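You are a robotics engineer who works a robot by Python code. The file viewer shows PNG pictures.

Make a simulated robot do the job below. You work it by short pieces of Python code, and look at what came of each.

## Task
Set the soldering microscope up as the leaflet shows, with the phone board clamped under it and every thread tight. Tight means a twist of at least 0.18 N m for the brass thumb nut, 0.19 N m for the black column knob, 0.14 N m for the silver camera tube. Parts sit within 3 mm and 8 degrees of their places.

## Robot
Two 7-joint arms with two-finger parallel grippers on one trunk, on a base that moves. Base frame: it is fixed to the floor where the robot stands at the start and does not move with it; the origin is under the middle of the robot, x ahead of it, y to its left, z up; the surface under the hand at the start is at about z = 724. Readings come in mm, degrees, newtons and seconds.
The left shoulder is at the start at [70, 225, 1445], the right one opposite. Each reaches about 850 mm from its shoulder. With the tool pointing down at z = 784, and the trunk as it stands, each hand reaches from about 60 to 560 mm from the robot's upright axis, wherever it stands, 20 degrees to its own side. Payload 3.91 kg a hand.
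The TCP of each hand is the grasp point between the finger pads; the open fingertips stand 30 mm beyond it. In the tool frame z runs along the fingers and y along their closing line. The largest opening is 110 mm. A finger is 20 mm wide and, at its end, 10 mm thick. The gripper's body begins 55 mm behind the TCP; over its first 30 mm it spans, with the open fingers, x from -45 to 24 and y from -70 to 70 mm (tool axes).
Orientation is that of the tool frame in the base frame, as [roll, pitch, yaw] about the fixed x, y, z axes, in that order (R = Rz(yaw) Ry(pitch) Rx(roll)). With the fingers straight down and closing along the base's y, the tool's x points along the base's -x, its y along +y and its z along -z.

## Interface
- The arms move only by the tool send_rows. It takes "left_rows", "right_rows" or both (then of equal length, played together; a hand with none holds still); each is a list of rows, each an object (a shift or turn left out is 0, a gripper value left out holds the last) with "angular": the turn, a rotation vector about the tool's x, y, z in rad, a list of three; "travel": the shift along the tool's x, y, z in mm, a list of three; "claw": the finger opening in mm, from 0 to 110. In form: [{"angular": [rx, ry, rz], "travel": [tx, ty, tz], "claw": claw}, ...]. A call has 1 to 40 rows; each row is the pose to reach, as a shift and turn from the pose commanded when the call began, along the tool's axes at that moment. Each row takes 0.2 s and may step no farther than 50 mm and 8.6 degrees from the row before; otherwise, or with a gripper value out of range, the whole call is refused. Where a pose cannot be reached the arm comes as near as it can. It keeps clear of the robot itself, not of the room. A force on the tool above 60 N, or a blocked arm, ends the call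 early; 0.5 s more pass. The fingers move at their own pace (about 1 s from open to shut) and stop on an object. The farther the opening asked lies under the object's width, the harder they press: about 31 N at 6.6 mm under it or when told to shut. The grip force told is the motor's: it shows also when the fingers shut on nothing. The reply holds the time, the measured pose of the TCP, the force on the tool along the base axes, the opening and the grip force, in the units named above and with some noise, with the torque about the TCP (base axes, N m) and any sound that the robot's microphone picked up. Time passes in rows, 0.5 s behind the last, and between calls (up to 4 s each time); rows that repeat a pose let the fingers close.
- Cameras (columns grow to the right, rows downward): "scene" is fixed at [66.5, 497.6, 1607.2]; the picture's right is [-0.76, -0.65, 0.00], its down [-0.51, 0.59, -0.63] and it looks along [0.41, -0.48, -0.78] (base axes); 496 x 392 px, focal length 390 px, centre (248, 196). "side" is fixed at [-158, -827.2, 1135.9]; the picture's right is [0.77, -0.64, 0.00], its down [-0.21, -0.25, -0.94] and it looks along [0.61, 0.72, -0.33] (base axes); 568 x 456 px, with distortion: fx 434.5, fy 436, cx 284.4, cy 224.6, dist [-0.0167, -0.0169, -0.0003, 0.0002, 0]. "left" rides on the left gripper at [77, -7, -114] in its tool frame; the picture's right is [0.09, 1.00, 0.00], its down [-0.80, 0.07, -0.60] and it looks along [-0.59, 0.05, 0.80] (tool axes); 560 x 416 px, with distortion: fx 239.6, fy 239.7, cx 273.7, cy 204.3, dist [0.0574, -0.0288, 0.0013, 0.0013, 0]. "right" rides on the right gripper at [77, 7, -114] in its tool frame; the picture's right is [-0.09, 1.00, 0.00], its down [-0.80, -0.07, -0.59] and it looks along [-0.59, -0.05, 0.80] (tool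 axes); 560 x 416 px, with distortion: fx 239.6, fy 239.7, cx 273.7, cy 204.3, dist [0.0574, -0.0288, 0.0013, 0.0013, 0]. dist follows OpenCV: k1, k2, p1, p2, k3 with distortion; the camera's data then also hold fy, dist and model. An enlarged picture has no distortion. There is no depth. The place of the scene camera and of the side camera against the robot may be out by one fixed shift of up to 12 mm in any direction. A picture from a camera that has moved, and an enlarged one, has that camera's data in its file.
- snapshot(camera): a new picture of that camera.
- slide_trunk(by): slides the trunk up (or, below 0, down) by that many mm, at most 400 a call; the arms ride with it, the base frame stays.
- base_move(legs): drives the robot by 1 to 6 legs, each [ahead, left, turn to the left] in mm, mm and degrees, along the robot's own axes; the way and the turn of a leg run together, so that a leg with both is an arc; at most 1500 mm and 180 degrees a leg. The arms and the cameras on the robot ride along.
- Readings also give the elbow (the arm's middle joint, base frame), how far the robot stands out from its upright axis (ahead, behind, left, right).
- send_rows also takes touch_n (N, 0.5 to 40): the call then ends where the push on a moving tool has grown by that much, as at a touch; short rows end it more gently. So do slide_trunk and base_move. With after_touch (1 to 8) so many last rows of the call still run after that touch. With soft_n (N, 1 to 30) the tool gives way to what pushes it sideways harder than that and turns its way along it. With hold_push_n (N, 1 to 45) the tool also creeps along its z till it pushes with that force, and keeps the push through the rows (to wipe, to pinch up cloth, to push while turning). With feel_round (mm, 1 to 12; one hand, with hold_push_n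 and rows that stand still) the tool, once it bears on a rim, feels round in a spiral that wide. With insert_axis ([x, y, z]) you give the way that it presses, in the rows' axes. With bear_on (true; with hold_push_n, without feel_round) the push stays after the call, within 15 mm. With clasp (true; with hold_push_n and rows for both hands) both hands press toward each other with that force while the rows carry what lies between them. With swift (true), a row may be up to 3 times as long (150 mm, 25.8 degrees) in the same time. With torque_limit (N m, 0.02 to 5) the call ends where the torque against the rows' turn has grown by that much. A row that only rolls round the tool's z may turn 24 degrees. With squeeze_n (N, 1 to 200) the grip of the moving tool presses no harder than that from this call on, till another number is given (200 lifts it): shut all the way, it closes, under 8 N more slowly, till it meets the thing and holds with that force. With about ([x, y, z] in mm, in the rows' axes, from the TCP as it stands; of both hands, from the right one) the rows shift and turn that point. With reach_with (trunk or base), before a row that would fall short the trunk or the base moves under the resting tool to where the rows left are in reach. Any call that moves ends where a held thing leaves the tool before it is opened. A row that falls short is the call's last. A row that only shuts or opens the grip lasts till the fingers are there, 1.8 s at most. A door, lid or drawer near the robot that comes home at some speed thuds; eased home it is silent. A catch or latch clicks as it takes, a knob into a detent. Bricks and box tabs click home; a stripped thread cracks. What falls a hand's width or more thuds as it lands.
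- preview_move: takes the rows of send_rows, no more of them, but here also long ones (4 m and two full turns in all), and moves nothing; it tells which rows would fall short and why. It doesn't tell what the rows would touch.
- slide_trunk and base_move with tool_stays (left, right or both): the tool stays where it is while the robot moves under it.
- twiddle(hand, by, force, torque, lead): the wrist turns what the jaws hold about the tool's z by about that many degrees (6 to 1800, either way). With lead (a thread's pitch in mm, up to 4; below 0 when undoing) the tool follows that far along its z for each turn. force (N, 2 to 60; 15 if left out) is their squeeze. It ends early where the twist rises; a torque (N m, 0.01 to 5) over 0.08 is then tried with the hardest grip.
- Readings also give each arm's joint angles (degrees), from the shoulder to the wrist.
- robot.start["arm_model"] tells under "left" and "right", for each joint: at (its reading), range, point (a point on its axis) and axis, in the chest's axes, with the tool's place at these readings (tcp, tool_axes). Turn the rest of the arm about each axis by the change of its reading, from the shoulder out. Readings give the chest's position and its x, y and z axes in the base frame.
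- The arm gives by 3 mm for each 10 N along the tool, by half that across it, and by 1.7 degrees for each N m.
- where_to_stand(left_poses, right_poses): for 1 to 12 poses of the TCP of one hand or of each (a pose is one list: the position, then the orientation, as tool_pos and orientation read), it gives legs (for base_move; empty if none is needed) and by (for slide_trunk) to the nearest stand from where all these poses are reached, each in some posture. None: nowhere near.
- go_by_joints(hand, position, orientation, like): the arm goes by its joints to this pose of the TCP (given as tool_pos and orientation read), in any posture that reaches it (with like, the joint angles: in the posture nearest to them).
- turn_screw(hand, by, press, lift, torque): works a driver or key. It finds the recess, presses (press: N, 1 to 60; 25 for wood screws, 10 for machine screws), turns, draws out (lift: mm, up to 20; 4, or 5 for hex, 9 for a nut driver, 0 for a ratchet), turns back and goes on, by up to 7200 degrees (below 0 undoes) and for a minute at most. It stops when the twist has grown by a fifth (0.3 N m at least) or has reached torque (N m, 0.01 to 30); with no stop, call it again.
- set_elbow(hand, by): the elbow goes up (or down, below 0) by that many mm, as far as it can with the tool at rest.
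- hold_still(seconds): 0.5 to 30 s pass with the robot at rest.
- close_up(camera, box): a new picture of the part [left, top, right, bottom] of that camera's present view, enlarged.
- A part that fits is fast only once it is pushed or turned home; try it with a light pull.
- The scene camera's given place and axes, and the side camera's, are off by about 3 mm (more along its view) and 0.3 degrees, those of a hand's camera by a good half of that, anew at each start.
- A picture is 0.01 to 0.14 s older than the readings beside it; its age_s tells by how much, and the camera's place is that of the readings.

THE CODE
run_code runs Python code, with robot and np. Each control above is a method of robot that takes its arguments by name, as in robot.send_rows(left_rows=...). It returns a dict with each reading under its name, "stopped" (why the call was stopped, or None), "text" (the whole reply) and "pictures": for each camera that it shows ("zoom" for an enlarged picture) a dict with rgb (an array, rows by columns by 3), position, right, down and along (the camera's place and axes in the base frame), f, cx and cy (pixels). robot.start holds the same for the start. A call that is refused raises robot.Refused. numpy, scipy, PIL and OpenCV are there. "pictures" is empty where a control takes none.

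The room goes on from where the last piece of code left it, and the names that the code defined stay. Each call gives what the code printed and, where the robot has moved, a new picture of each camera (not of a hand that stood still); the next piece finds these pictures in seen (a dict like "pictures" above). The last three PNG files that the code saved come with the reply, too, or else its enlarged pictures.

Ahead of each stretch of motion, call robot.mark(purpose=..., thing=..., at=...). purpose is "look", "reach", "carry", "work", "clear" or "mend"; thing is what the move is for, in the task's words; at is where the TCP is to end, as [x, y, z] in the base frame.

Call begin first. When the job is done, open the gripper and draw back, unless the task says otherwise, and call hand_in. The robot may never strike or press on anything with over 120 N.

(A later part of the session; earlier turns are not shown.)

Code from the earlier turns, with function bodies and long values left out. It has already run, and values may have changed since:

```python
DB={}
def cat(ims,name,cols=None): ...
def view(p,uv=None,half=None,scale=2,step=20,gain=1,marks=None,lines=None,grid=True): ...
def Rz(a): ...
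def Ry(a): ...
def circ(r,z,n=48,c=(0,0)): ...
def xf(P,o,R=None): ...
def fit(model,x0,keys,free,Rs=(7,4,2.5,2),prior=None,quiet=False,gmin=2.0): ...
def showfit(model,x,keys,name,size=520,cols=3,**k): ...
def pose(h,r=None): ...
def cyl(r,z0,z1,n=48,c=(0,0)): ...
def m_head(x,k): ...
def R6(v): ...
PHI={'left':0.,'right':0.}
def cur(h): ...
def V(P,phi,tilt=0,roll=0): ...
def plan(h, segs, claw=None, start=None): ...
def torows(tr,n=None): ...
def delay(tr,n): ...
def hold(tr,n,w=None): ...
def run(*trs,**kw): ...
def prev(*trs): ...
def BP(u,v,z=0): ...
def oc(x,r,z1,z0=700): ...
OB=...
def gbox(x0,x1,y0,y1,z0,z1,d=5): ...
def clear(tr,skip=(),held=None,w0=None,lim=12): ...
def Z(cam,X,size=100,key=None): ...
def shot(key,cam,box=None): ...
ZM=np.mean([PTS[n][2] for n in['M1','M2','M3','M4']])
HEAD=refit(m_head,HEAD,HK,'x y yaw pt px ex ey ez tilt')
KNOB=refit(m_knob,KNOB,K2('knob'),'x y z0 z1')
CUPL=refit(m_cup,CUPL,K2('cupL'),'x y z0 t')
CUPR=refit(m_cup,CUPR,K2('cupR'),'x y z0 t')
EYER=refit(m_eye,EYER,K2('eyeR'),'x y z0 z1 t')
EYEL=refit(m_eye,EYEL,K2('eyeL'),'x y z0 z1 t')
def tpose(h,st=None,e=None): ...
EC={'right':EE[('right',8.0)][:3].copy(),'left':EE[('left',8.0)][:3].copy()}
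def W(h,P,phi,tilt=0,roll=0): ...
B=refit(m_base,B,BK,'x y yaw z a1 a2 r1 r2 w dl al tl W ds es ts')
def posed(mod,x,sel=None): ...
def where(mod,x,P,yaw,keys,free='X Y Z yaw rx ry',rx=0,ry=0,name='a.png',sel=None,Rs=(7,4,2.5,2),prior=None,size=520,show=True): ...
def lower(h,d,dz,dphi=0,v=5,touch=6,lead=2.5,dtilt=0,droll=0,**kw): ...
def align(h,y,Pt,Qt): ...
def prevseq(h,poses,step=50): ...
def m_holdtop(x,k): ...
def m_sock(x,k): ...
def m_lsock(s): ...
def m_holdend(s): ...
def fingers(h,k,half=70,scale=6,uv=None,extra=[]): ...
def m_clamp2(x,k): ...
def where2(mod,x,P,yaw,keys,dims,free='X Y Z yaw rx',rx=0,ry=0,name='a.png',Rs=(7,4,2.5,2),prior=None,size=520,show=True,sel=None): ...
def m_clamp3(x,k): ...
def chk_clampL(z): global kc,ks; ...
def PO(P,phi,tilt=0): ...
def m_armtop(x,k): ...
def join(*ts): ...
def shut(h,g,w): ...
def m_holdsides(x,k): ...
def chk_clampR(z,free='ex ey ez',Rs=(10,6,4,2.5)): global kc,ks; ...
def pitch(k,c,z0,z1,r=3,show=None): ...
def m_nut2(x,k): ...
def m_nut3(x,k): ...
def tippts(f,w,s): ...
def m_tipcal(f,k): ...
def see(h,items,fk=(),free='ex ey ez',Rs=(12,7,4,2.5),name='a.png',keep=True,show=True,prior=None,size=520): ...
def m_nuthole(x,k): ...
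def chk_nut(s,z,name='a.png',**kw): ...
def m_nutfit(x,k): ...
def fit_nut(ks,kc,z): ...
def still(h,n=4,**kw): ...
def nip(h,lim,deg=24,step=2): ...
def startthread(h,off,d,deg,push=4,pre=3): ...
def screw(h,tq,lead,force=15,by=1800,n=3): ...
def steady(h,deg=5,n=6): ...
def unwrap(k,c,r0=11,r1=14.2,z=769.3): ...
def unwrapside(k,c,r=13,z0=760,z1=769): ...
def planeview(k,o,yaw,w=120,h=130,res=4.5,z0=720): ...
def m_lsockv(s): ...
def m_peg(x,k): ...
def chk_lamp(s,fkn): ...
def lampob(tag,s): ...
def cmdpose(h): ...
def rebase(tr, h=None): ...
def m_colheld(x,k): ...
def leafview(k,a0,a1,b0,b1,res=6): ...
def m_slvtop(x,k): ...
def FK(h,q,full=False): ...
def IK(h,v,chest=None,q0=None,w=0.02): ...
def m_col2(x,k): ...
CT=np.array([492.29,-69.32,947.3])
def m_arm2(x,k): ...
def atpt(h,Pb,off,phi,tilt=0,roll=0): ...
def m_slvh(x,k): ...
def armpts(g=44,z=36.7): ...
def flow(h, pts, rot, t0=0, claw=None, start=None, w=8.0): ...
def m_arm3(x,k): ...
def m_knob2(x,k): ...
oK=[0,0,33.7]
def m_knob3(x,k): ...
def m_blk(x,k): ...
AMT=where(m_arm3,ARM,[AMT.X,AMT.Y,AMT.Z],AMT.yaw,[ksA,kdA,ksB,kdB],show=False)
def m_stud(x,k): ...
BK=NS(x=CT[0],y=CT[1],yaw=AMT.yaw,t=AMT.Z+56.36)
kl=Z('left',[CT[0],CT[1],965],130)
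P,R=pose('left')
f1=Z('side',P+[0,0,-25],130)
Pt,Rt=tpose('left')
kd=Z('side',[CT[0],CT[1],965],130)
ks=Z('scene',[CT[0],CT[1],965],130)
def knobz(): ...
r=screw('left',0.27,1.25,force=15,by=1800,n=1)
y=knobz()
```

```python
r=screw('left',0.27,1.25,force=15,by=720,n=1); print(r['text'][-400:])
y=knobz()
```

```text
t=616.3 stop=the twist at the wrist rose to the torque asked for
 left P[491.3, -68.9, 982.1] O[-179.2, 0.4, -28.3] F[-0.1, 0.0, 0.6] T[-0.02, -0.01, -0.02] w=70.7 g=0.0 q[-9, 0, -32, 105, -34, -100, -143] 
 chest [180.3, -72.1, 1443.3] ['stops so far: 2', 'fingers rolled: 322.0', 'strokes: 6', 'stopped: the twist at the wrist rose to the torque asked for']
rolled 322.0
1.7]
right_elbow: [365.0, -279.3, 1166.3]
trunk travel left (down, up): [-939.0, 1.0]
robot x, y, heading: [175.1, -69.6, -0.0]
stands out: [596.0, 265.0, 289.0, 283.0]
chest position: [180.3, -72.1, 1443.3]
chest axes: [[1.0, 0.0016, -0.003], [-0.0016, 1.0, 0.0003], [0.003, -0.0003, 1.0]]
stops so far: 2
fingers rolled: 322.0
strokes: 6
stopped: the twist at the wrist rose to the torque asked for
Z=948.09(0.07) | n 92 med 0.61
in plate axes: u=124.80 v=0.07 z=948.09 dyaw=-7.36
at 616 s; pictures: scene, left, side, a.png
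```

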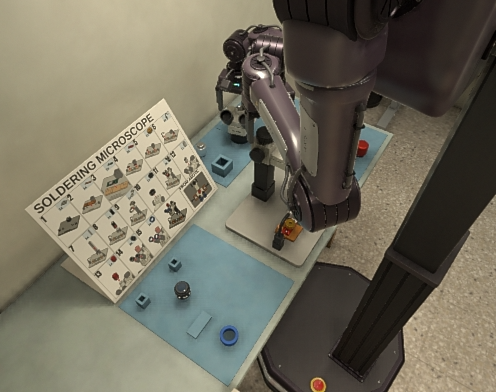

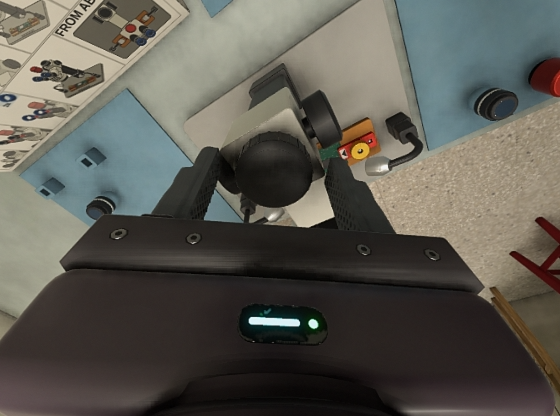

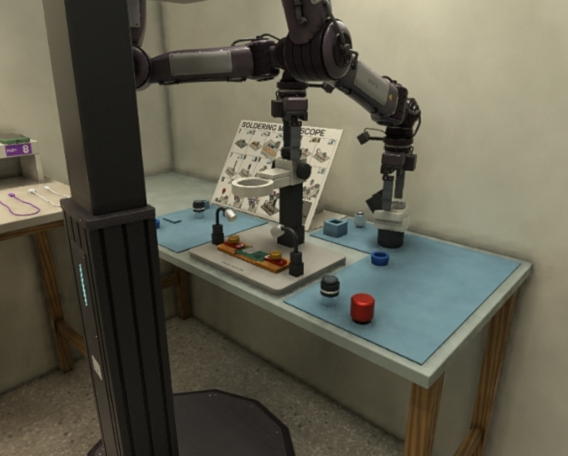

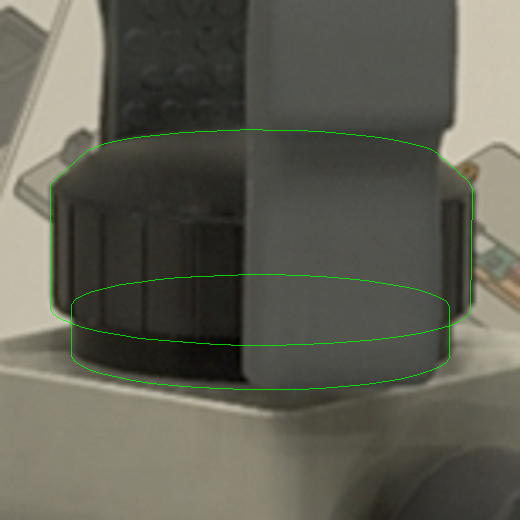

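```python
PHI['left']=-208.; c=cur('left'); print(c)
r=run(dict(h='left',X=np.array([c,c]),W=[36])); T0=r['left_torque'][2]
r=nip('left',0.26,deg=16,step=1); print(T0)
```

```text
[ 491.3  -68.9  982.1 -208.3    0.4   -0.8]
t=617.3 stop=None
 left P[491.7, -69.1, 981.9] O[-179.2, 0.5, -28.3] F[0.5, 0.0, -0.5] T[-0.02, -0.01, -0.03] w=46.2 g=30.9 q[-9, 0, -32, 105, -34, -100, -143] 
 chest [180.5, -72.1, 1443.3] ["left joints allow a turn about the tool's z of: [40.0, -150.0]", 'stops so far: 2']
 err left [ 0.4 -0.2 -0.2  0.   0.1  0. ]
t=618.4 stop=stopped in row 4 (left hand): the torque grew by the amount asked; the commanded pose is now the measured one
 left P[491.3, -69.2, 981.9] O[-179.3, 0.4, -29.4] F[0.5, -0.3, -0.4] T[0.04, -0.03, 0.07] w=46.2 g=31.2 q[-9, 0, -32, 105, -35, -100, -143] 
 chest [180.6, -72.1, 1443.3] ["left joints allow a turn about the tool's z of: [40.0, -150.0]", 'stops so far: 2', 'stopped in row 4 (left hand): the torque grew by the amount asked; the commanded pose is now the measured one']
 err left [-0.4 -0.1  0.  14.9 -0.1  0.1]
turned 1.1000000000000227 Tz 0.07
-0.03
at 618 s; pictures: scene, left, side
```

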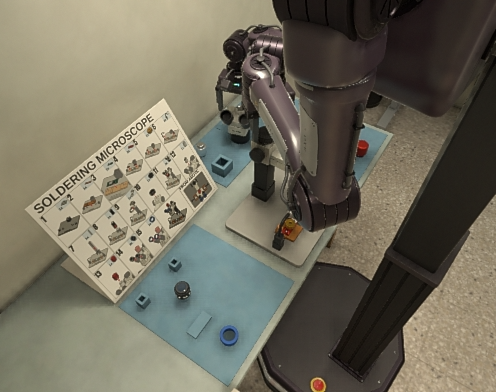

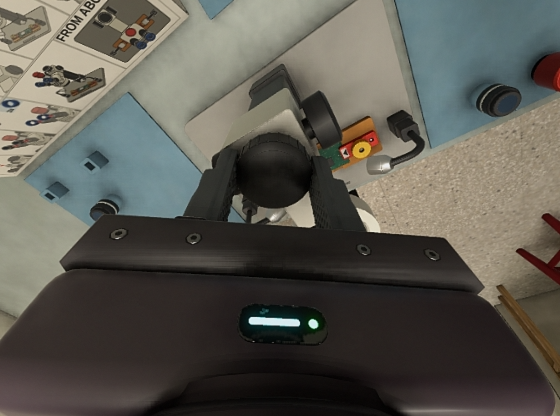

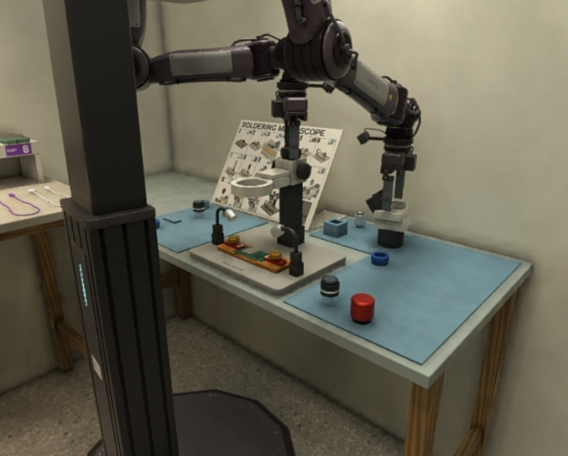

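```python
OB['mKnob']=oc(dict(x=CT[0],y=CT[1]),24.5,971,940)
DZ=143.3
def ins(side,s,tilt,back=20):
    # TCP pose with the grasp centre s mm out of the tube mouth
    g=BP(-48-0.588*s,side*29,848.8+DZ+0.809*s); v=V(g,B.yaw,tilt); v[:3]-=R6(v)@[0,0,back]; return v
for bx in(175,120,80,40,0):
    ch=[bx+3,-71,1444]; print('base',bx)
    for tl in(0,18,36):
        print('  tilt',tl,'L',IK('left',ins(1,42,tl),ch),'R',IK('right',ins(-1,42,tl),ch),'| cup R',IK('right',ins(-1,52,tl),ch))
    print('  red place',IK('right',V(BP(13,0,1072),7),ch),'tube place',IK('right',V(BP(13,0,1025),60),ch))
    print('  picks eyeL',IK('left',V([EYEL.x,EYEL.y,776],0,-18),ch),'eyeR',IK('right',V([EYER.x,EYER.y,776],0,-18),ch),'cupL',IK('left',V([CUPL.x,CUPL.y,758],0,-18),ch))
    print('  cupR',IK('right',V([CUPR.x,CUPR.y,758],0,-18),ch),IK('right',V([CUPR.x,CUPR.y,758],0,0),ch),IK('right',V([CUPR.x,CUPR.y,758],130,-18),ch),IK('right',V([CUPR.x,CUPR.y,758],150,-36),ch))
```

```text
base 175
  tilt 0 L ([-7, 28, -75, 132, 0, -103, 85], 0.0) R ([-11, 39, -71, 139, 7, -99, 62], 0.0) | cup R ([-10, 40, -74, 140, 7, -100, 63], 0.0)
  tilt 18 L ([22, 25, -107, 131, -7, -108, 119], 0.0) R ([36, 37, -118, 139, -5, -97, 111], 0.0) | cup R ([36, 36, -119, 141, -5, -99, 112], 0.0)
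  tilt 36 L ([40, 10, -130, 124, 0, -114, 135], 20.8) R ([52, 12, -142, 134, -7, -111, 141], 0.0) | cup R ([51, 12, -142, 135, -7, -113, 141], 0.0)
  red place ([-10, 20, -58, 132, 6, -110, 48], 0.0) tube place ([-12, 21, -57, 126, 5, -102, -6], 0.0)
  picks eyeL ([-10, 3, 19, 69, -2, -78, -17], 0.0) eyeR ([-25, -1, 5, 83, 3, -76, -8], 0.0) cupL ([-27, -5, 28, 79, 1, -69, -30], 0.0)
  cupR ([23, -2, -2, 28, 2, -70, 1], 0.0) ([5, -1, -4, 54, 1, -59, 3], 0.0) ([6, 12, -37, 57, 9, -54, -100], 0.0) ([-4, 0, -25, 55, 33, -25, -147], 0.1)
base 120
  tilt 0 L ([-12, 22, -62, 130, 0, -105, 72], 0.0) R ([-18, 30, -55, 135, 6, -101, 47], 0.0) | cup R ([-17, 31, -57, 137, 7, -102, 48], 0.0)
  tilt 18 L ([18, 29, -94, 130, -7, -104, 107], 0.0) R ([23, 44, -98, 138, -4, -92, 93], 0.0) | cup R ([24, 44, -99, 140, -5, -93, 94], 0.0)
  tilt 36 L ([37, 17, -118, 125, -11, -114, 133], 0.0) R ([57, 21, -136, 135, -9, -102, 135], 0.0) | cup R ([57, 21, -136, 137, -9, -104, 135], 0.0)
  red place ([-8, 12, -49, 126, 5, -111, 38], 0.0) tube place ([-11, 14, -48, 120, 5, -103, -15], 0.0)
  picks eyeL ([0, 6, 16, 59, -2, -79, -15], 0.0) eyeR ([-16, 0, 5, 77, 3, -79, -7], 0.0) cupL ([-21, -1, 24, 75, -1, -72, -24], 0.0)
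  cupR ([38, -2, -1, 7, 0, -61, 3], 21.5) ([19, -2, -3, 36, 1, -55, 2], 0.0) ([15, 5, -32, 43, 8, -50, -105], 0.0) ([9, 3, -36, 44, 29, -30, -132], 0.0)
base 80
  tilt 0 L ([-12, 17, -55, 127, -1, -106, 65], 0.0) R ([-18, 23, -48, 132, 6, -104, 39], 0.0) | cup R ([-18, 24, -49, 134, 6, -105, 40], 0.0)
  tilt 18 L ([13, 29, -84, 129, -7, -102, 98], 0.0) R ([11, 44, -81, 137, -2, -90, 78], 0.0) | cup R ([12, 44, -82, 138, -2, -91, 79], 0.0)
  tilt 36 L ([38, 21, -112, 125, -12, -109, 128], 0.0) R ([60, 28, -131, 135, -10, -96, 130], 0.0) | cup R ([59, 28, -131, 136, -11, -97, 130], 0.0)
  red place ([-5, 8, -44, 121, 5, -112, 33], 0.0) tube place ([-8, 9, -43, 115, 5, -104, -20], 0.0)
  picks eyeL ([8, 8, 14, 50, -2, -77, -14], 0.0) eyeR ([-9, 0, 4, 71, 3, -80, -7], 0.0) cupL ([-16, 1, 22, 71, -1, -74, -20], 0.0)
  cupR ([40, -2, -1, 7, 0, -61, 2], 45.6) ([38, -2, -3, 7, 0, -45, 3], 4.7) ([26, -1, -29, 25, 8, -44, -109], 0.0) ([18, 1, -40, 31, 24, -29, -125], 0.0)
base 40
  tilt 0 L ([-11, 12, -49, 123, -1, -107, 58], 0.0) R ([-15, 16, -42, 128, 5, -106, 32], 0.0) | cup R ([-16, 17, -43, 129, 6, -107, 33], 0.0)
  tilt 18 L ([10, 27, -74, 126, -6, -100, 89], 0.0) R ([0, 39, -65, 134, 1, -89, 63], 0.0) | cup R ([1, 40, -66, 135, 1, -90, 64], 0.0)
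  tilt 36 L ([38, 24, -106, 124, -12, -105, 122], 0.0) R ([60, 34, -125, 134, -9, -89, 122], 0.0) | cup R ([59, 34, -125, 135, -10, -91, 122], 0.0)
  red place ([-1, 3, -40, 115, 5, -112, 28], 0.0) tube place ([-4, 4, -39, 110, 4, -105, -25], 0.0)
  picks eyeL ([18, 9, 11, 37, -2, -74, -13], 0.0) eyeR ([-2, 1, 4, 63, 3, -80, -6], 0.0) cupL ([-9, 4, 19, 65, -2, -75, -18], 0.0)
  cupR ([42, -2, -1, 7, 0, -61, 2], 70.6) ([40, -2, -2, 7, 0, -45, 3], 29.7) ([38, -4, -34, 7, 0, -37, -100], 15.8) ([35, -3, -79, 7, 1, -28, -77], 2.3)
base 0
  tilt 0 L ([-8, 7, -44, 118, -1, -108, 53], 0.0) R ([-12, 11, -38, 123, 5, -107, 27], 0.0) | cup R ([-12, 11, -38, 124, 5, -108, 27], 0.0)
  tilt 18 L ([7, 24, -66, 123, -5, -99, 80], 0.0) R ([-5, 32, -53, 130, 2, -89, 51], 0.0) | cup R ([-5, 33, -54, 132, 2, -90, 52], 0.0)
  tilt 36 L ([37, 26, -100, 122, -11, -100, 116], 0.0) R ([56, 39, -117, 131, -6, -84, 111], 0.0) | cup R ([55, 40, -116, 133, -8, -85, 112], 0.0)
  red place ([3, 0, -36, 109, 5, -112, 24], 0.0) tube place ([1, 0, -35, 104, 4, -104, -29], 0.0)
  picks eyeL ([37, 11, 8, 7, 0, -63, -14], 2.8) eyeR ([7, 1, 3, 54, 3, -79, -6], 0.0) cupL ([-3, 5, 17, 59, -2, -75, -16], 0.0)
  cupR ([44, -2, -1, 7, 0, -61, 2], 96.4) ([42, -2, -2, 7, 0, -45, 3], 55.6) ([40, -4, -32, 7, 0, -37, -102], 41.0) ([37, -3, -75, 7, 0, -27, -81], 25.6)
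at 618 s; pictures: none, as the robot has not moved
```

```python
def prev2(L,R,step=50,shift=(0,0,0)):
    # L,R: equally long lists of poses (None = stay)
    XL=[cur('left')];XR=[cur('right')];sh=np.r_[shift,0,0,0];idx=[]
    for l,r_ in zip(L,R):
        a,b=XL[-1],XR[-1];l=a if l is None else np.array(l)+sh;r_=b if r_ is None else np.array(r_)+sh
        n=max(1,int(np.ceil(max(np.linalg.norm(l[3:]-a[3:]),np.linalg.norm(r_[3:]-b[3:]))/step)))
        XL+=[a+(l-a)*(i+1)/n for i in range(n)];XR+=[b+(r_-b)*(i+1)/n for i in range(n)];idx.append(len(XL)-1)
    mk=lambda h,X:torows(dict(h=h,X=np.array(X),W=[None]*(len(X)-1)))
    print(idx,robot.preview_move(left_rows=mk('left',XL),right_rows=mk('right',XR))['text'][:420])
up=cur('left')+[0,0,30,0,0,0]; park=V([450,230,900],-30)
for sh in(0,70):
  for tl in(0,18):
    print('shift',sh,'tilt',tl)
    prev2([up,park,V([EYEL.x,EYEL.y,778],0,tl-36),V([350,130,980],7,tl-10),ins(1,45,tl),ins(1,12,tl),ins(1,55,tl)],[None]*7,shift=(sh,0,0))
    prev2([up,park,None,None,None,None,None],[None,V([500,-300,900],-20),V([EYER.x,EYER.y,778],0,tl-36),V([350,-250,980],7,tl-10),ins(-1,45,tl),ins(-1,12,tl),ins(-1,55,tl)],shift=(sh,0,0))
```

```text
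shift 0 tilt 0
[1, 5, 6, 7, 8, 9, 10] left hand would fall short: row 5, 7, 8, 9, 10 (row 5: the arm would meet the robot's body; short by 25.0 mm and 14.0 degrees; no clear posture reaches the last pose from here; it does with the base -100.0 mm ahead and 0.0 to the left; it does with the tool turned by [-24.0, 18.0, 0.0] degrees about the base axes; with reach_with the robot looks for a place from which the rows are in reach)
[1, 5, 6, 7, 8, 9, 10] left hand would fall short: row 5 (row 5: the arm would meet the robot's body; short by 25.0 mm and 14.0 degrees; another posture of the arm reaches the last pose; with reach_with the robot looks for a place from which the rows are in reach)
right hand would fall short: row 8, 10 (row 8: the arm would meet the robot's body; short by 44.0 mm and 3.0 degrees; no clear posture reaches the last pose from here; it does wi
shift 0 tilt 18
[1, 5, 6, 7, 8, 9, 10] left hand would fall short: row 5, 8, 10 (row 5: the arm would meet the robot's body; short by 25.0 mm and 14.0 degrees; no clear posture reaches the last pose from here; it does with the base -200.0 mm ahead and 0.0 to the left; with reach_with the robot looks for a place from which the rows are in reach)
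[1, 5, 6, 7, 8, 9, 10] left hand would fall short: row 5 (row 5: the arm would meet the robot's body; short by 25.0 mm and 14.0 degrees; another posture of the arm reaches the last pose; with reach_with the robot looks for a place from which the rows are in reach)
right hand would fall short: row 8, 10 (row 8: the arm would meet the robot's body; short by 47.0 mm and 4.0 degrees; no clear posture reaches the last pose from here; it does wi
shift 70 tilt 0
[1, 5, 6, 7, 8, 9, 10] left hand would fall short: row 7, 8, 9, 10 (row 7: the arm would meet the robot's body; short by 141.0 mm and 25.0 degrees; the last pose is in reach with the trunk moved by -600.0 mm; with reach_with the robot looks for a place from which the rows are in reach)
[1, 5, 6, 7, 8, 9, 10] right hand would fall short: row 8, 9, 10 (row 8: joint 5, 7 at its end (1 is at the shoulder); short by 70.0 mm and 5.0 degrees; the last pose is in reach with the trunk moved by -400.0 mm; with reach_with the robot looks for a place from which the rows are in reach)
shift 70 tilt 18
[1, 5, 6, 7, 8, 9, 10] left hand would fall short: row 8, 10 (row 8: the arm would meet the robot's body; short by 28.0 mm and 1.0 degrees; no clear posture reaches the last pose from here; it does with the base -71.0 mm ahead and 71.0 to the left; it does with the tool turned by [-28.0, -4.0, -9.0] degrees about the base axes; with reach_with the robot looks for a place from which the rows are in reach)
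[1, 5, 6, 7, 8, 9, 10] right hand would fall short: row 8, 10 (row 8: the arm would meet the robot's body; short by 40.0 mm and 3.0 degrees; no clear posture reaches the last pose from here; it does with the base -71.0 mm ahead and 71.0 to the left; it does with the tool turned by [17.0, 24.0, 7.0] degrees about the base axes; with reach_with the robot looks for a place from which the rows are in reach)
at 618 s; pictures: scene, side
```

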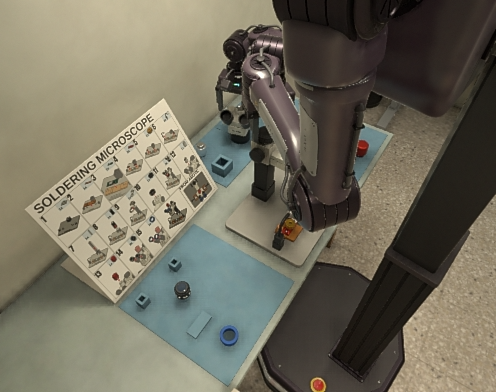

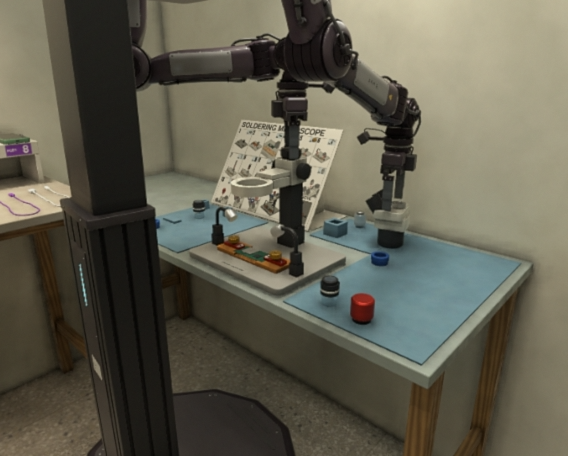

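```python
kr=Z('right',[HEAD.x,HEAD.y,835],190); P=pose('right')[0]; f1=Z('side',P+[0,0,-25],160); f2=Z('scene',P+[0,0,-25],160)
def m_head2(x,k): return m_head(x,k)[1:]
y=see('right',[(m_head2,HEAD,[kr])],fk=[f1,f2],free='ex ey ez rz',prior=dict(ex=2,ey=2,ez=1,rx=.05,ry=.05,rz=.5))
print(HEAD.x,HEAD.y,HEAD.yaw)
c=cur('left')
tL=flow('left',[(c[:3]+[0,0,32],0,20),([430,90,985],1.2,22),([340,215,925],2.5,18)],[-95,0,0],t0=1.5)
tL=delay(tL,1); tL['W'][0]=66
clear(tL,lim=20); prev(tL); print(IK('left',tL['X'][-1]))
```

```text
ex=1.29(0.10) ey=0.31(0.08) ez=-0.53(0.10) | n 115 med 0.38
ex=1.07(0.02) ey=0.16(0.02) ez=1.50(0.03) rz=0.20(0.02) | n 987 med 0.25
true tool [ 703.07 -209.44  859.4 ] phi -66.60
703.3634710166561 -211.570855880653 -66.73522728361964
turn ends at row 18.3, way at 21.5
clear left 23 rows {'col': (14.6, 1), 'mBlock': (2.5, 1), 'mKnobs': (9.3, 1), 'mKnob': (1.0, 8), 'colstud': (17.8, 7)}
23 rows: every row is in reach
([-48, -22, 22, 124, -9, -72, -117], 0.0)
at 618 s; pictures: scene, side, a.png
```

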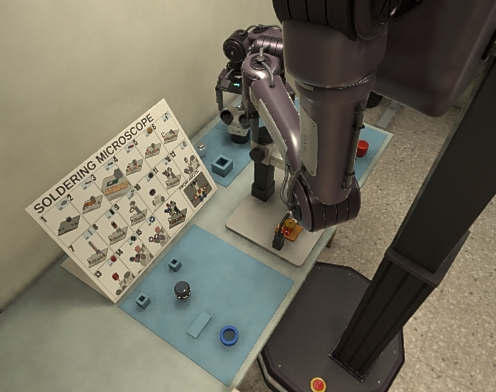

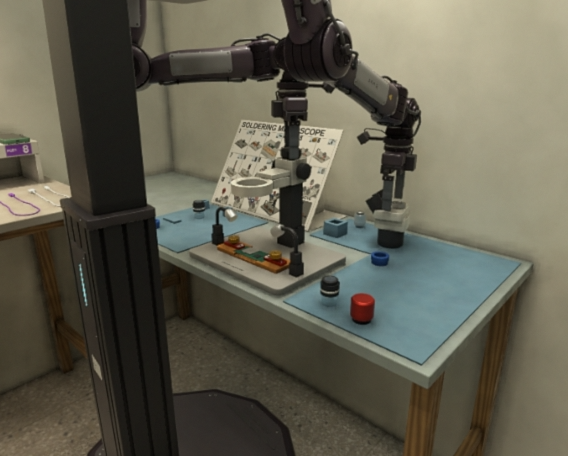

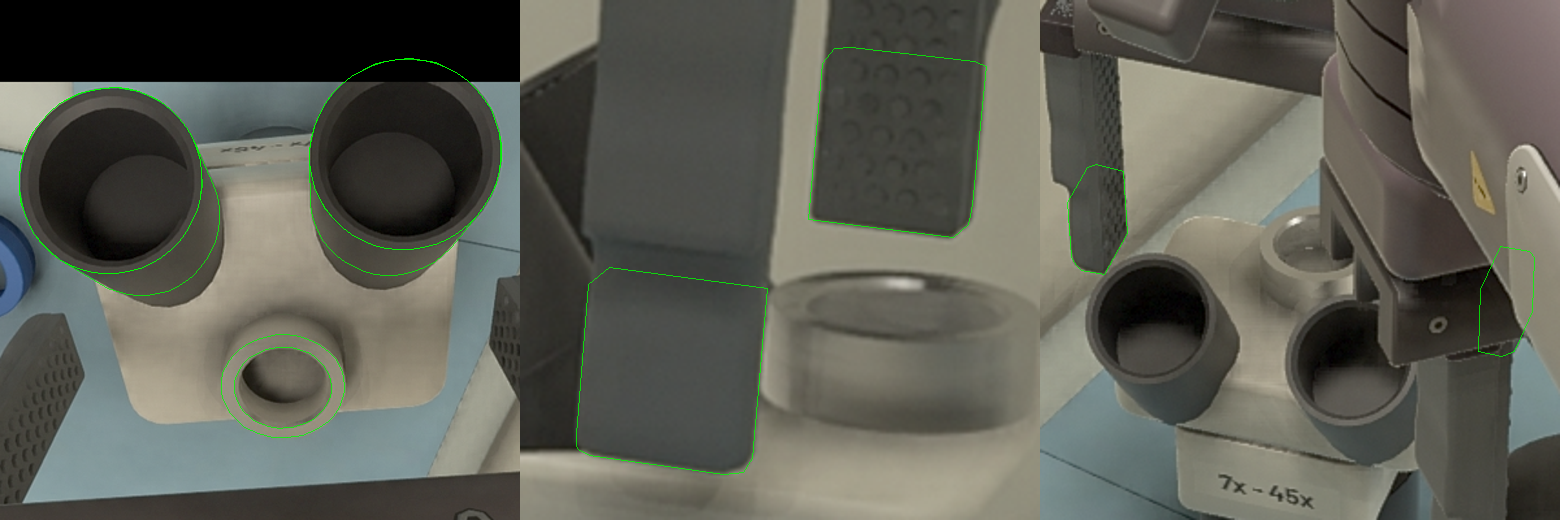

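```python
EC['right']=np.array([1.15,0.2,-0.5])
RC=xf([125.27,0,0],[CT[0],CT[1],914.5],AMT.yaw); print('ring',RC,BP(0,0,0))
gH=W('right',xf([-3,0,0],[HEAD.x,HEAD.y,822],HEAD.yaw),HEAD.yaw-.2)
oH=[-3,0,822-ZM]     # head's bottom centre in the tool frame
def headpts(gx=-3,gz=822):
    A=[cyl(33,ZM,771,24),gbox(-37.6,37.6,-28.5,28.5,771,800,10),gbox(-37,36,-46.6,46.6,802,822,10)]+[xf(cyl(18.5,-25,0,16),[-48,s*29,848.8],Ry(-36)) for s in(1,-1)]
    A=np.concatenate(A); return np.c_[-(A[:,0]-gx),A[:,1],gz-A[:,2]]
heldH=headpts()
t1=plan('right',[(gH,0,16)]); t1=hold(t1,1); t1=hold(t1,1,80)
p1=atpt('right',[RC[0],RC[1],921.5],oH,B.yaw+.3); p1[:3]+=EC['right']
t2=flow('right',[(gH[:3]+[-10,0,60],0,22),([520,-255,975],2,32),([385,-195,p1[2]+2],2.6,30),(p1+[0,0,2,0,0,0],2.2,24),(p1,.9,3)],[B.yaw+.3,0,0],t0=3,start=gH,w=5)
tR=join(t1,t2); n=len(t1['W'])
c=cur('left')
t3=flow('left',[(c[:3]+[0,0,40],0,22),([450,50,1005],1.0,26),([340,215,925],2.5,22)],[-95,0,0],t0=2)
tL=delay(t3,n); tL['W'][n-1]=64
for n_ in('head','headE'): OB.pop(n_,None)
clear(tR,held=heldH,lim=25); clear(tL,lim=20); prev(tL,tR); print(np.round(tR['X'][:,:4]))
```

```text
ring [367.46 -86.05 914.5 ] [367.84 -85.31   0.  ]
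turn ends at row 20.4, way at 22.6
turn ends at row 18.8, way at 19.6
clear right 30 rows {'held:table': (0.4, 5), 'held:mRing': (6.7, 30), 'held:mBridge': (6.4, 27)}
clear left 27 rows {'col': (6.6, 6), 'mBlock': (2.5, 7), 'mKnobs': (9.3, 7), 'mKnob': (-0.7, 1)}
30 rows: every row is in reach
[[ 702. -210.  858.  -67.]
 [ 702. -210.  856.  -67.]
 [ 702. -209.  847.  -67.]
 [ 701. -209.  834.  -67.]
 [ 701. -209.  824.  -67.]
 [ 701. -209.  822.  -67.]
 [ 701. -209.  822.  -67.]
 [ 701. -209.  822.  -67.]
 [ 700. -209.  826.  -67.]
 [ 698. -209.  843.  -67.]
 [ 694. -209.  864.  -67.]
 [ 687. -210.  882.  -66.]
 [ 667. -215.  895.  -63.]
 [ 640. -223.  910.  -59.]
 [ 613. -230.  924.  -54.]
 [ 586. -237.  939.  -49.]
 [ 560. -244.  954.  -44.]
 [ 532. -250.  968.  -39.]
 [ 504. -247.  980.  -34.]
 [ 478. -236.  990.  -29.]
 [ 452. -225.  999.  -24.]
 [ 427. -214. 1008.  -19.]
 [ 402. -202. 1017.  -14.]
 [ 386. -190. 1022.   -9.]
 [ 380. -170. 1023.   -5.]
 [ 376. -147. 1023.    0.]
 [ 372. -124. 1023.    5.]
 [ 367. -101. 1023.    7.]
 [ 365.  -88. 1023.    8.]
 [ 364.  -86. 1022.    8.]
 [ 364.  -86. 1021.    8.]]
at 618 s; pictures: scene, side
```

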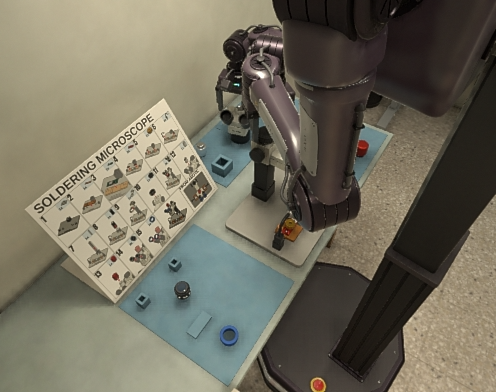

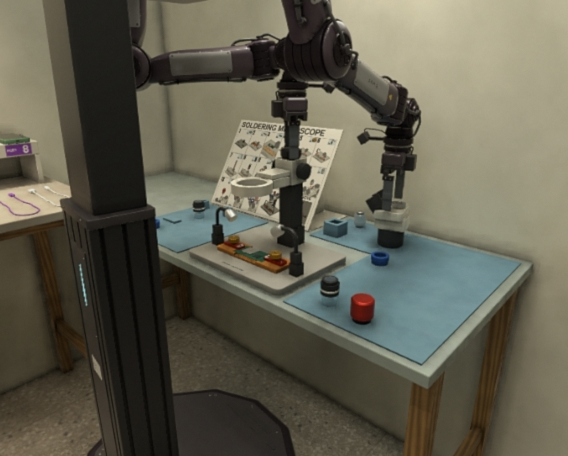

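```python
p1=atpt('right',[RC[0]-1,RC[1],923.5],oH,B.yaw+.3); p1[:3]+=EC['right']
t2=flow('right',[(gH[:3]+[-10,0,60],0,22),([520,-255,978],2,32),([372,-195,p1[2]+5],2.6,30),(p1+[-3,0,5,0,0,0],2.2,24),(p1,.9,4)],[B.yaw+.3,0,0],t0=3,start=gH,w=5)
tR=join(t1,t2); clear(tR,held=heldH,lim=25); prev(tL,tR)
robot.mark(purpose='carry',thing='microscope head',at=[float(v) for v in p1[:3]])
r=run(tL,tR)
ks=Z('scene',[RC[0],RC[1],965],220); kd=Z('side',[RC[0],RC[1],975],230); kr=Z('right',[RC[0],RC[1],930],200)
cat([view(DB[k],scale=1,grid=False,gain=1.4) for k in(ks,kd,kr)],'a.png',3)
```

```text
turn ends at row 20.4, way at 24.0
clear right 31 rows {'held:table': (0.4, 5), 'held:mRing': (8.7, 31), 'held:mBridge': (8.2, 31)}
31 rows: every row is in reach
t=624.4 stop=None
 left P[357.5, 185.7, 938.3] O[179.7, 0.1, 77.5] F[-0.4, 0.0, -0.4] T[0.02, 0.01, 0.0] w=64.2 g=0.0 q[-51, -11, 12, 127, -10, -74, -108]
 right P[368.3, -151.2, 1032.4] O[180.0, 0.1, -178.0] F[-0.2, 0.1, -9.5] T[0.01, 0.01, -0.02] w=95.9 g=30.9 q[-35, 14, -27, 135, -37, -99, 65] 
 chest [176.9, -72.0, 1443.5] ["left hand out of reach, approached as far as the arm can: row 25 (row 25: the arm would meet the robot's body; short by 20.0 mm and 6.0 degrees)", "left joints allow a turn about the tool's z of: [180.0, 0.0]", "right joints allow a turn about the tool's z of: [140.0, -30.0]", 'stops so far: 2']
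 err left [ 17.5 -29.3  13.3  -7.5   0.1   0.3]
 err right [  4.81 -64.75   9.73  -5.66   0.1    0.  ]
at 624 s; pictures: scene, right, left, side, a.png
```

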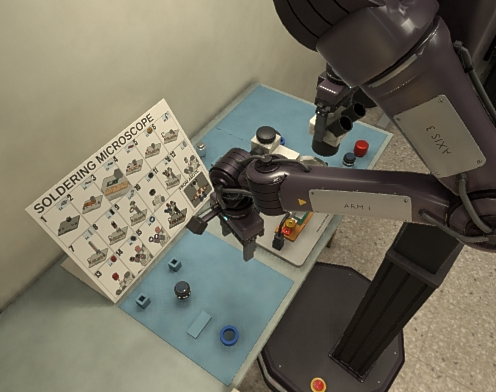

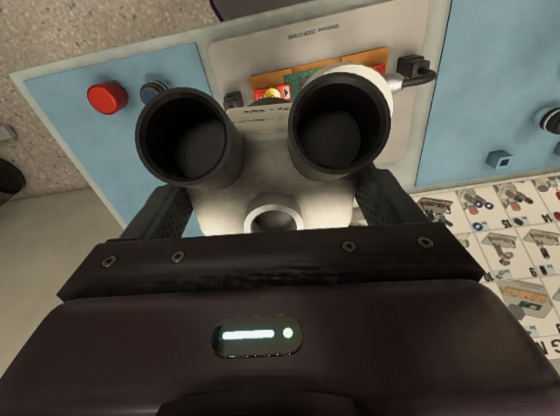

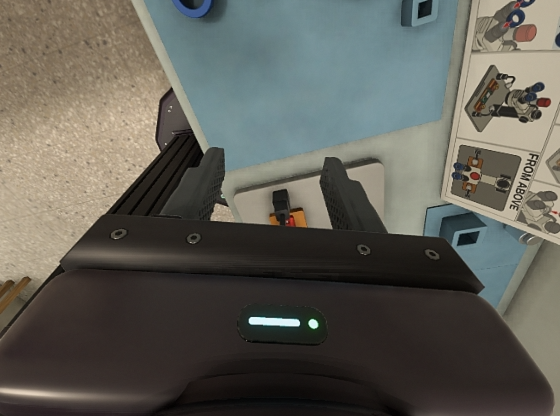

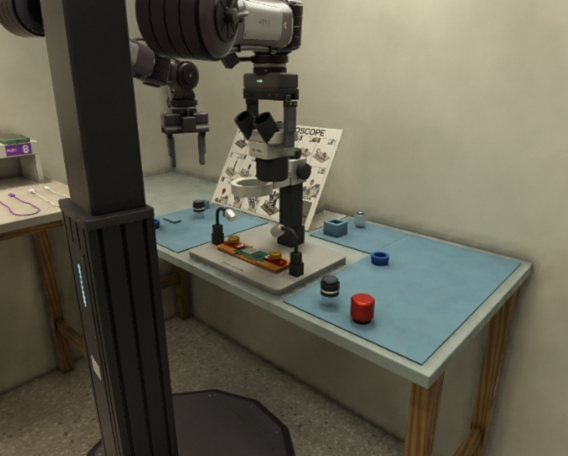

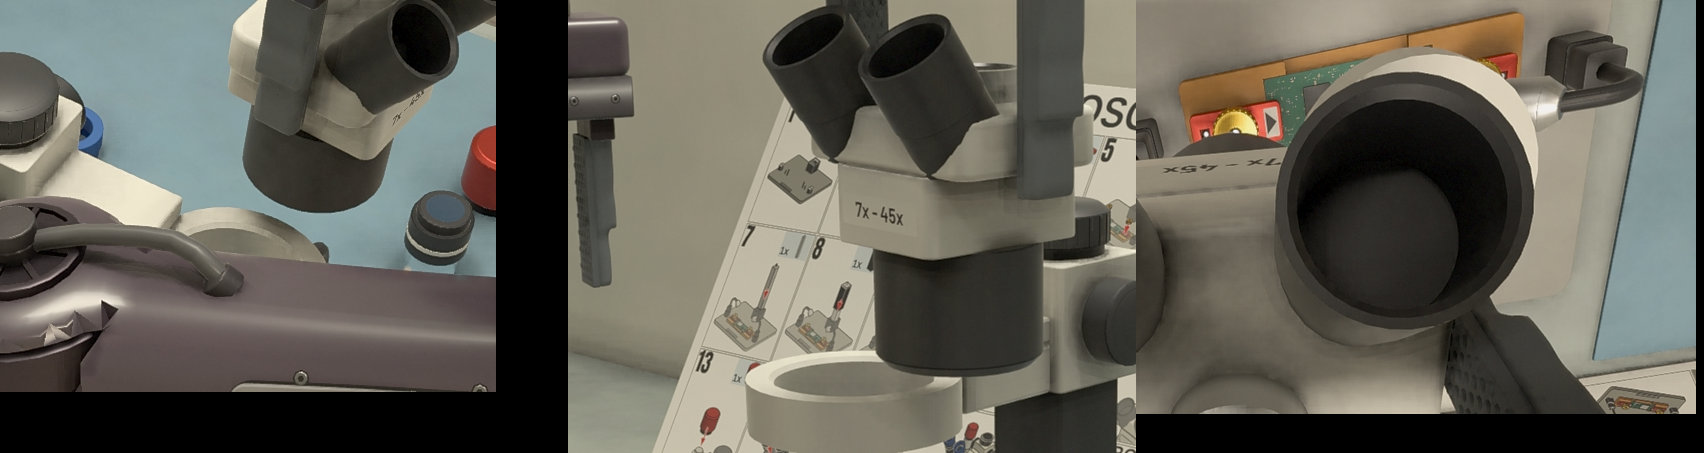

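```python
def m_head3(x,k):
    T=lambda P:xf(P,[x.x,x.y,0],x.yaw); S=[]
    S.append(('hull',T(np.r_[cyl(x.R,ZM+2,770),circ(x.R-2,ZM)]),lambda X,q,p:X[:,2]<(755 if k.startswith('side') else 742)))
    for s in(1,-1):
        F=lambda P:T(xf(P,[x.ex,s*x.ey,x.ez],Ry(-x.tilt)))
        S.append(('loop',F(circ(x.er,0))))
    return S
P,R=pose('right'); yh=where(m_head3,HEAD,P+R@oH,cur('right')[3],[ks,kd],name='a.png',Rs=(10,7,4,2.5,2))
print(P+R@oH,cur('right'))
def m_ring(x,k):
    T=lambda P:xf(P,[x.x,x.y,x.z],Rz(B.yaw)@Ry(x.ry))
    return [('hull',T(cyl(45.18,-22.1,0,64)),lambda X,q,p:((X-[x.x,x.y,0])@Rz(B.yaw))[:,0]<15)]
RG=fit(m_ring,dict(x=RC[0],y=RC[1],z=RC[2],ry=0),[ks,kd,'klw'],'x y z',prior=dict(x=1,y=1,z=1)); showfit(m_ring,RG,[ks,kd,'klw'],'b.png')
```

```text
X=371.38(0.06) Y=-150.82(0.09) Z=932.18(0.05) yaw=1.04(0.20) rx=0.46(0.11) ry=-0.52(0.06) | n 326 med 0.45
in plate axes: u=-4.88 v=-65.42 z=932.18 dyaw=-6.33
[ 371.47 -151.09  933.24] [ 368.3 -151.2 1032.4    2.     0.1    0. ]
x=367.66(0.08) y=-84.76(0.10) z=913.57(0.06) | n 194 med 0.44
at 624 s; pictures: a.png, b.png
```

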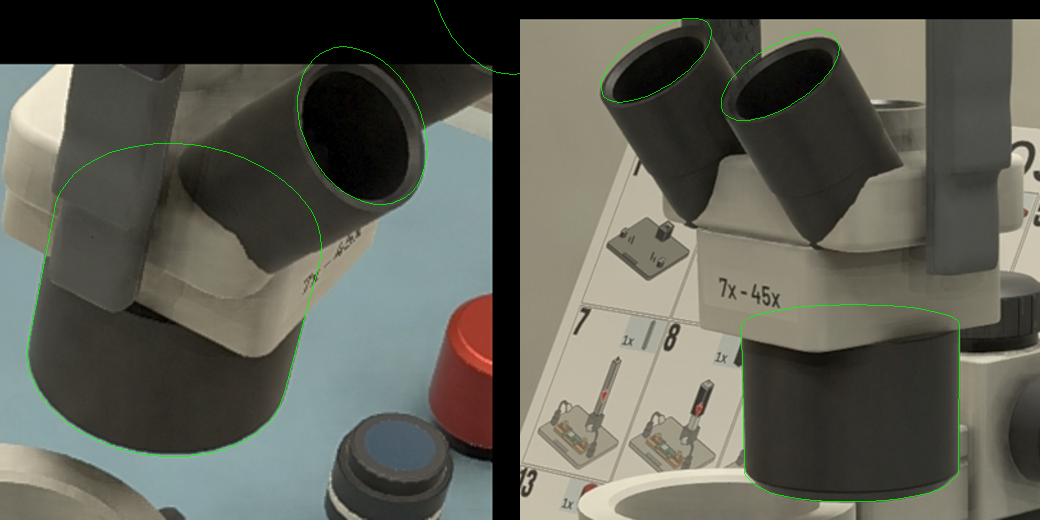

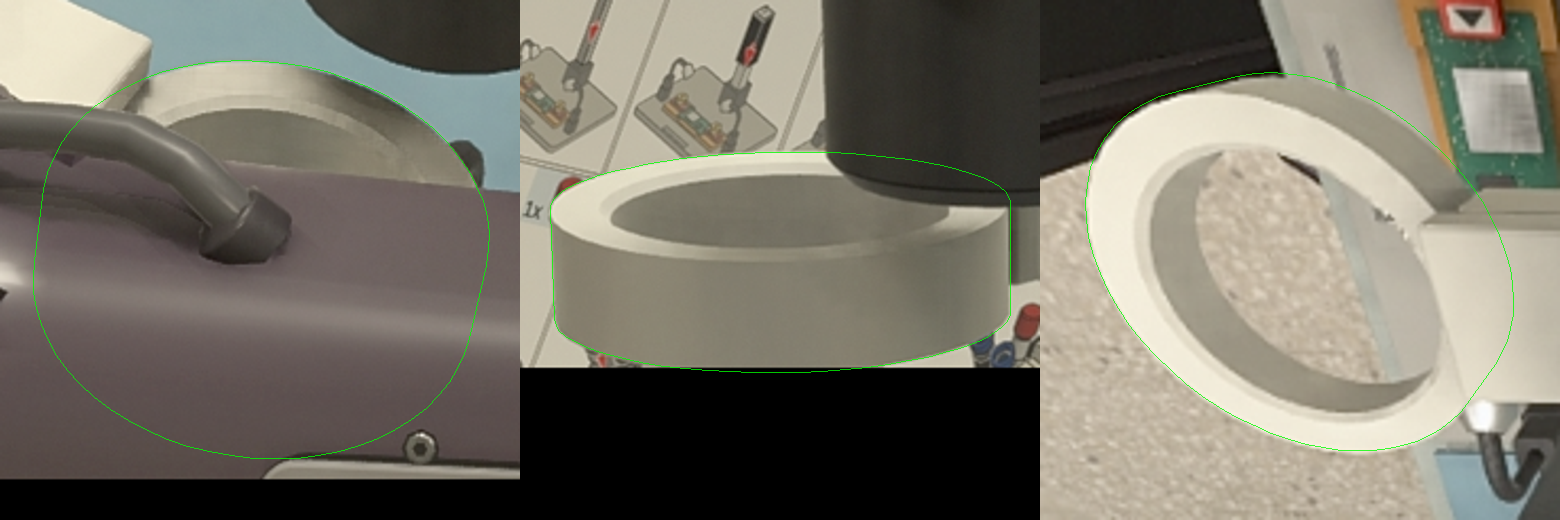

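```python
RC=np.array([367.65,-85.15,913.8]); yh.rx*=.5; yh.ry*=.5; yh.yaw=1.5
a=align('right',yh,[RC[0],RC[1]-1,919],Rz(B.yaw))
t=flow('right',[(a[:3]+[-2,0,9],0,18),(a,1.2,6)],a[3:],w=2)
clear(t,held=heldH,lim=25); prev(t)
robot.mark(purpose='carry',thing='microscope head',at=[float(v) for v in a[:3]])
r=run(t)
ks=Z('scene',[RC[0],RC[1],975],240); kd=Z('side',[RC[0],RC[1],965],250)
P,R=pose('right'); yh=where(m_head3,HEAD,P+R@oH,cur('right')[3],[ks,kd],name='a.png',Rs=(10,7,4,2.5,2))
print(P+R@oH,cur('right'),yh.X-RC[0],yh.Y-RC[1])
```

```text
turn ends at row 5.0, way at 7.8
clear right 8 rows {'held:mRing': (5.1, 8), 'held:mBridge': (7.0, 8)}
8 rows: every row is in reach
t=626.3 stop=None
 right P[362.6, -85.0, 1017.9] O[-179.9, -0.2, -172.3] F[-0.4, 0.1, -9.9] T[0.0, -0.02, 0.0] w=95.9 g=31.2 q[-24, 12, -41, 125, -39, -102, 73] 
 chest [176.9, -71.3, 1443.2] ["right joints allow a turn about the tool's z of: [150.0, -40.0]", 'stops so far: 2']
 err right [-2.43  1.39 -1.33 -0.16 -0.04  0.13]
X=366.21(0.12) Y=-84.35(0.16) Z=918.69(0.06) yaw=7.56(0.12) rx=0.05(0.09) ry=-0.55(0.08) | n 327 med 0.31
in plate axes: u=-1.49 v=1.16 z=918.69 dyaw=0.20
[365.25 -84.82 918.72] [ 362.6  -85.  1017.9    7.7   -0.2   -0.1] -1.435302551120401 0.7996752206730378
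at 626 s; pictures: scene, right, side, a.png
```

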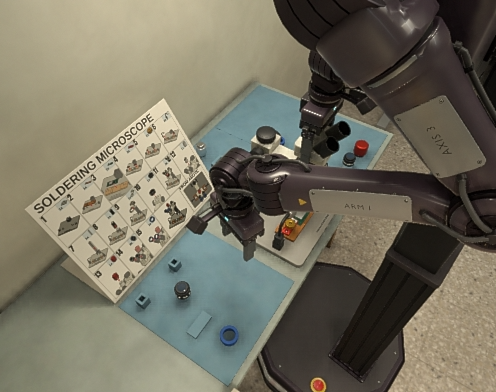

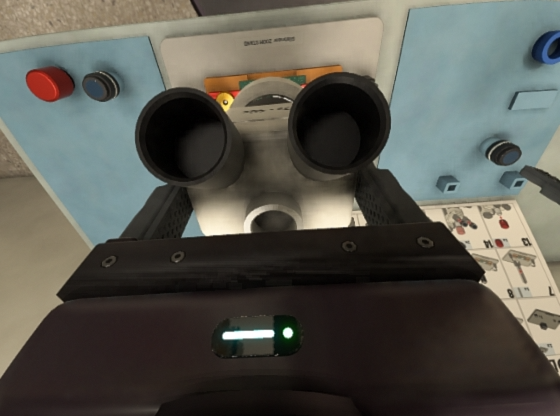

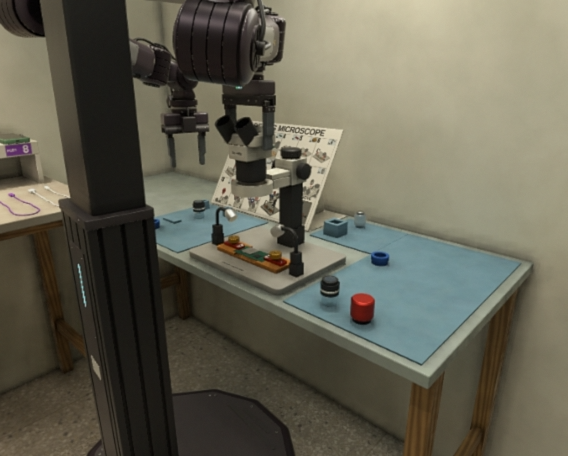

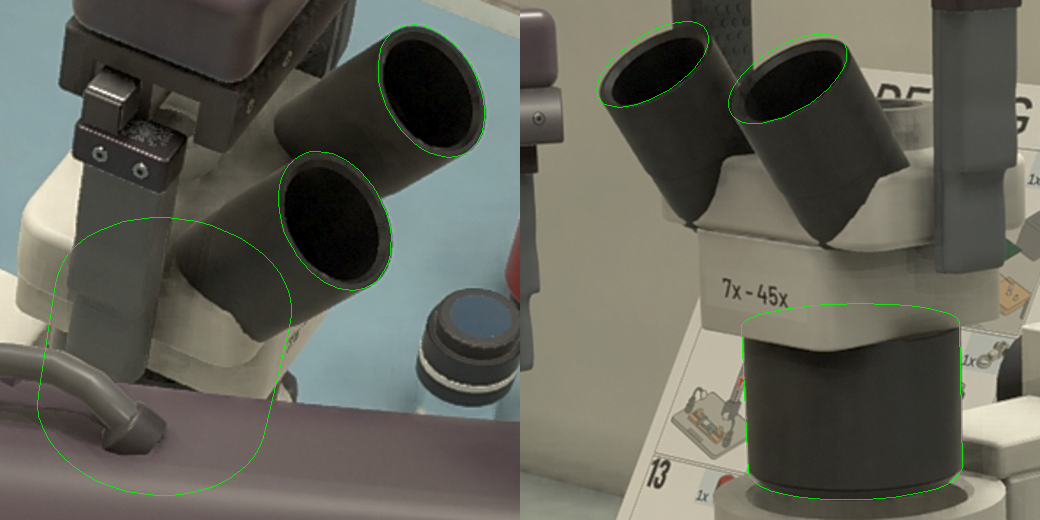

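```python
c=cur('right'); a=c+[1.3,-.6,-2,-.15,0,0]
X=[c,a,a+[0,0,-2,0,0,0],a+[0,0,-5,0,0,0]]+[a+[0,0,-z,0,0,0] for z in np.linspace(9,59,12)]
robot.mark(purpose='carry',thing='microscope head',at=[float(a[0]),float(a[1]),964.5])
r=run(dict(h='right',X=np.array(X),W=[None]*(len(X)-1)),touch_n=16)
ks=Z('scene',[RC[0],RC[1],945],240); kd=Z('side',[RC[0],RC[1],930],250); kd2=Z('side',[RC[0]+15,RC[1],915],120)
P,R=pose('right'); yh=where(m_head3,HEAD,P+R@oH,cur('right')[3],[ks,kd],show=False,Rs=(7,4,2.5,2))
showfit(posed(m_head3,HEAD),yh,[ks,kd],'a.png'); cat([view(DB[kd2],scale=2,grid=False,gain=1.5)],'b.png')
```

```text
t=630.0 stop=stopped in row 15 (right hand): the force on the tool changed by as much as was asked; the commanded pose now lies on the row's line, as far along as the tool got
 right P[364.2, -86.3, 965.9] O[180.0, 0.3, -172.4] F[-1.7, 0.8, -6.9] T[0.13, -0.02, 0.02] w=95.9 g=31.0 q[-18, 18, -45, 117, -38, -92, 79] 
 chest [175.7, -73.0, 1442.7] ["right joints allow a turn about the tool's z of: [170.0, -70.0]", 'stops so far: 2', "stopped in row 15 (right hand): the force on the tool changed by as much as was asked; the commanded pose now lies on the row's line, as far along as the tool got"]
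 err right [ 0.3  -0.7   9.    0.05  0.5   0.1 ]
X=369.18(0.12) Y=-85.09(0.16) Z=866.20(0.05) yaw=7.36(0.14) rx=0.11(0.10) ry=-1.05(0.07) | n 275 med 0.30
in plate axes: u=1.36 v=0.05 z=866.20 dyaw=0.00
at 630 s; pictures: scene, right, side, a.png, b.png
```

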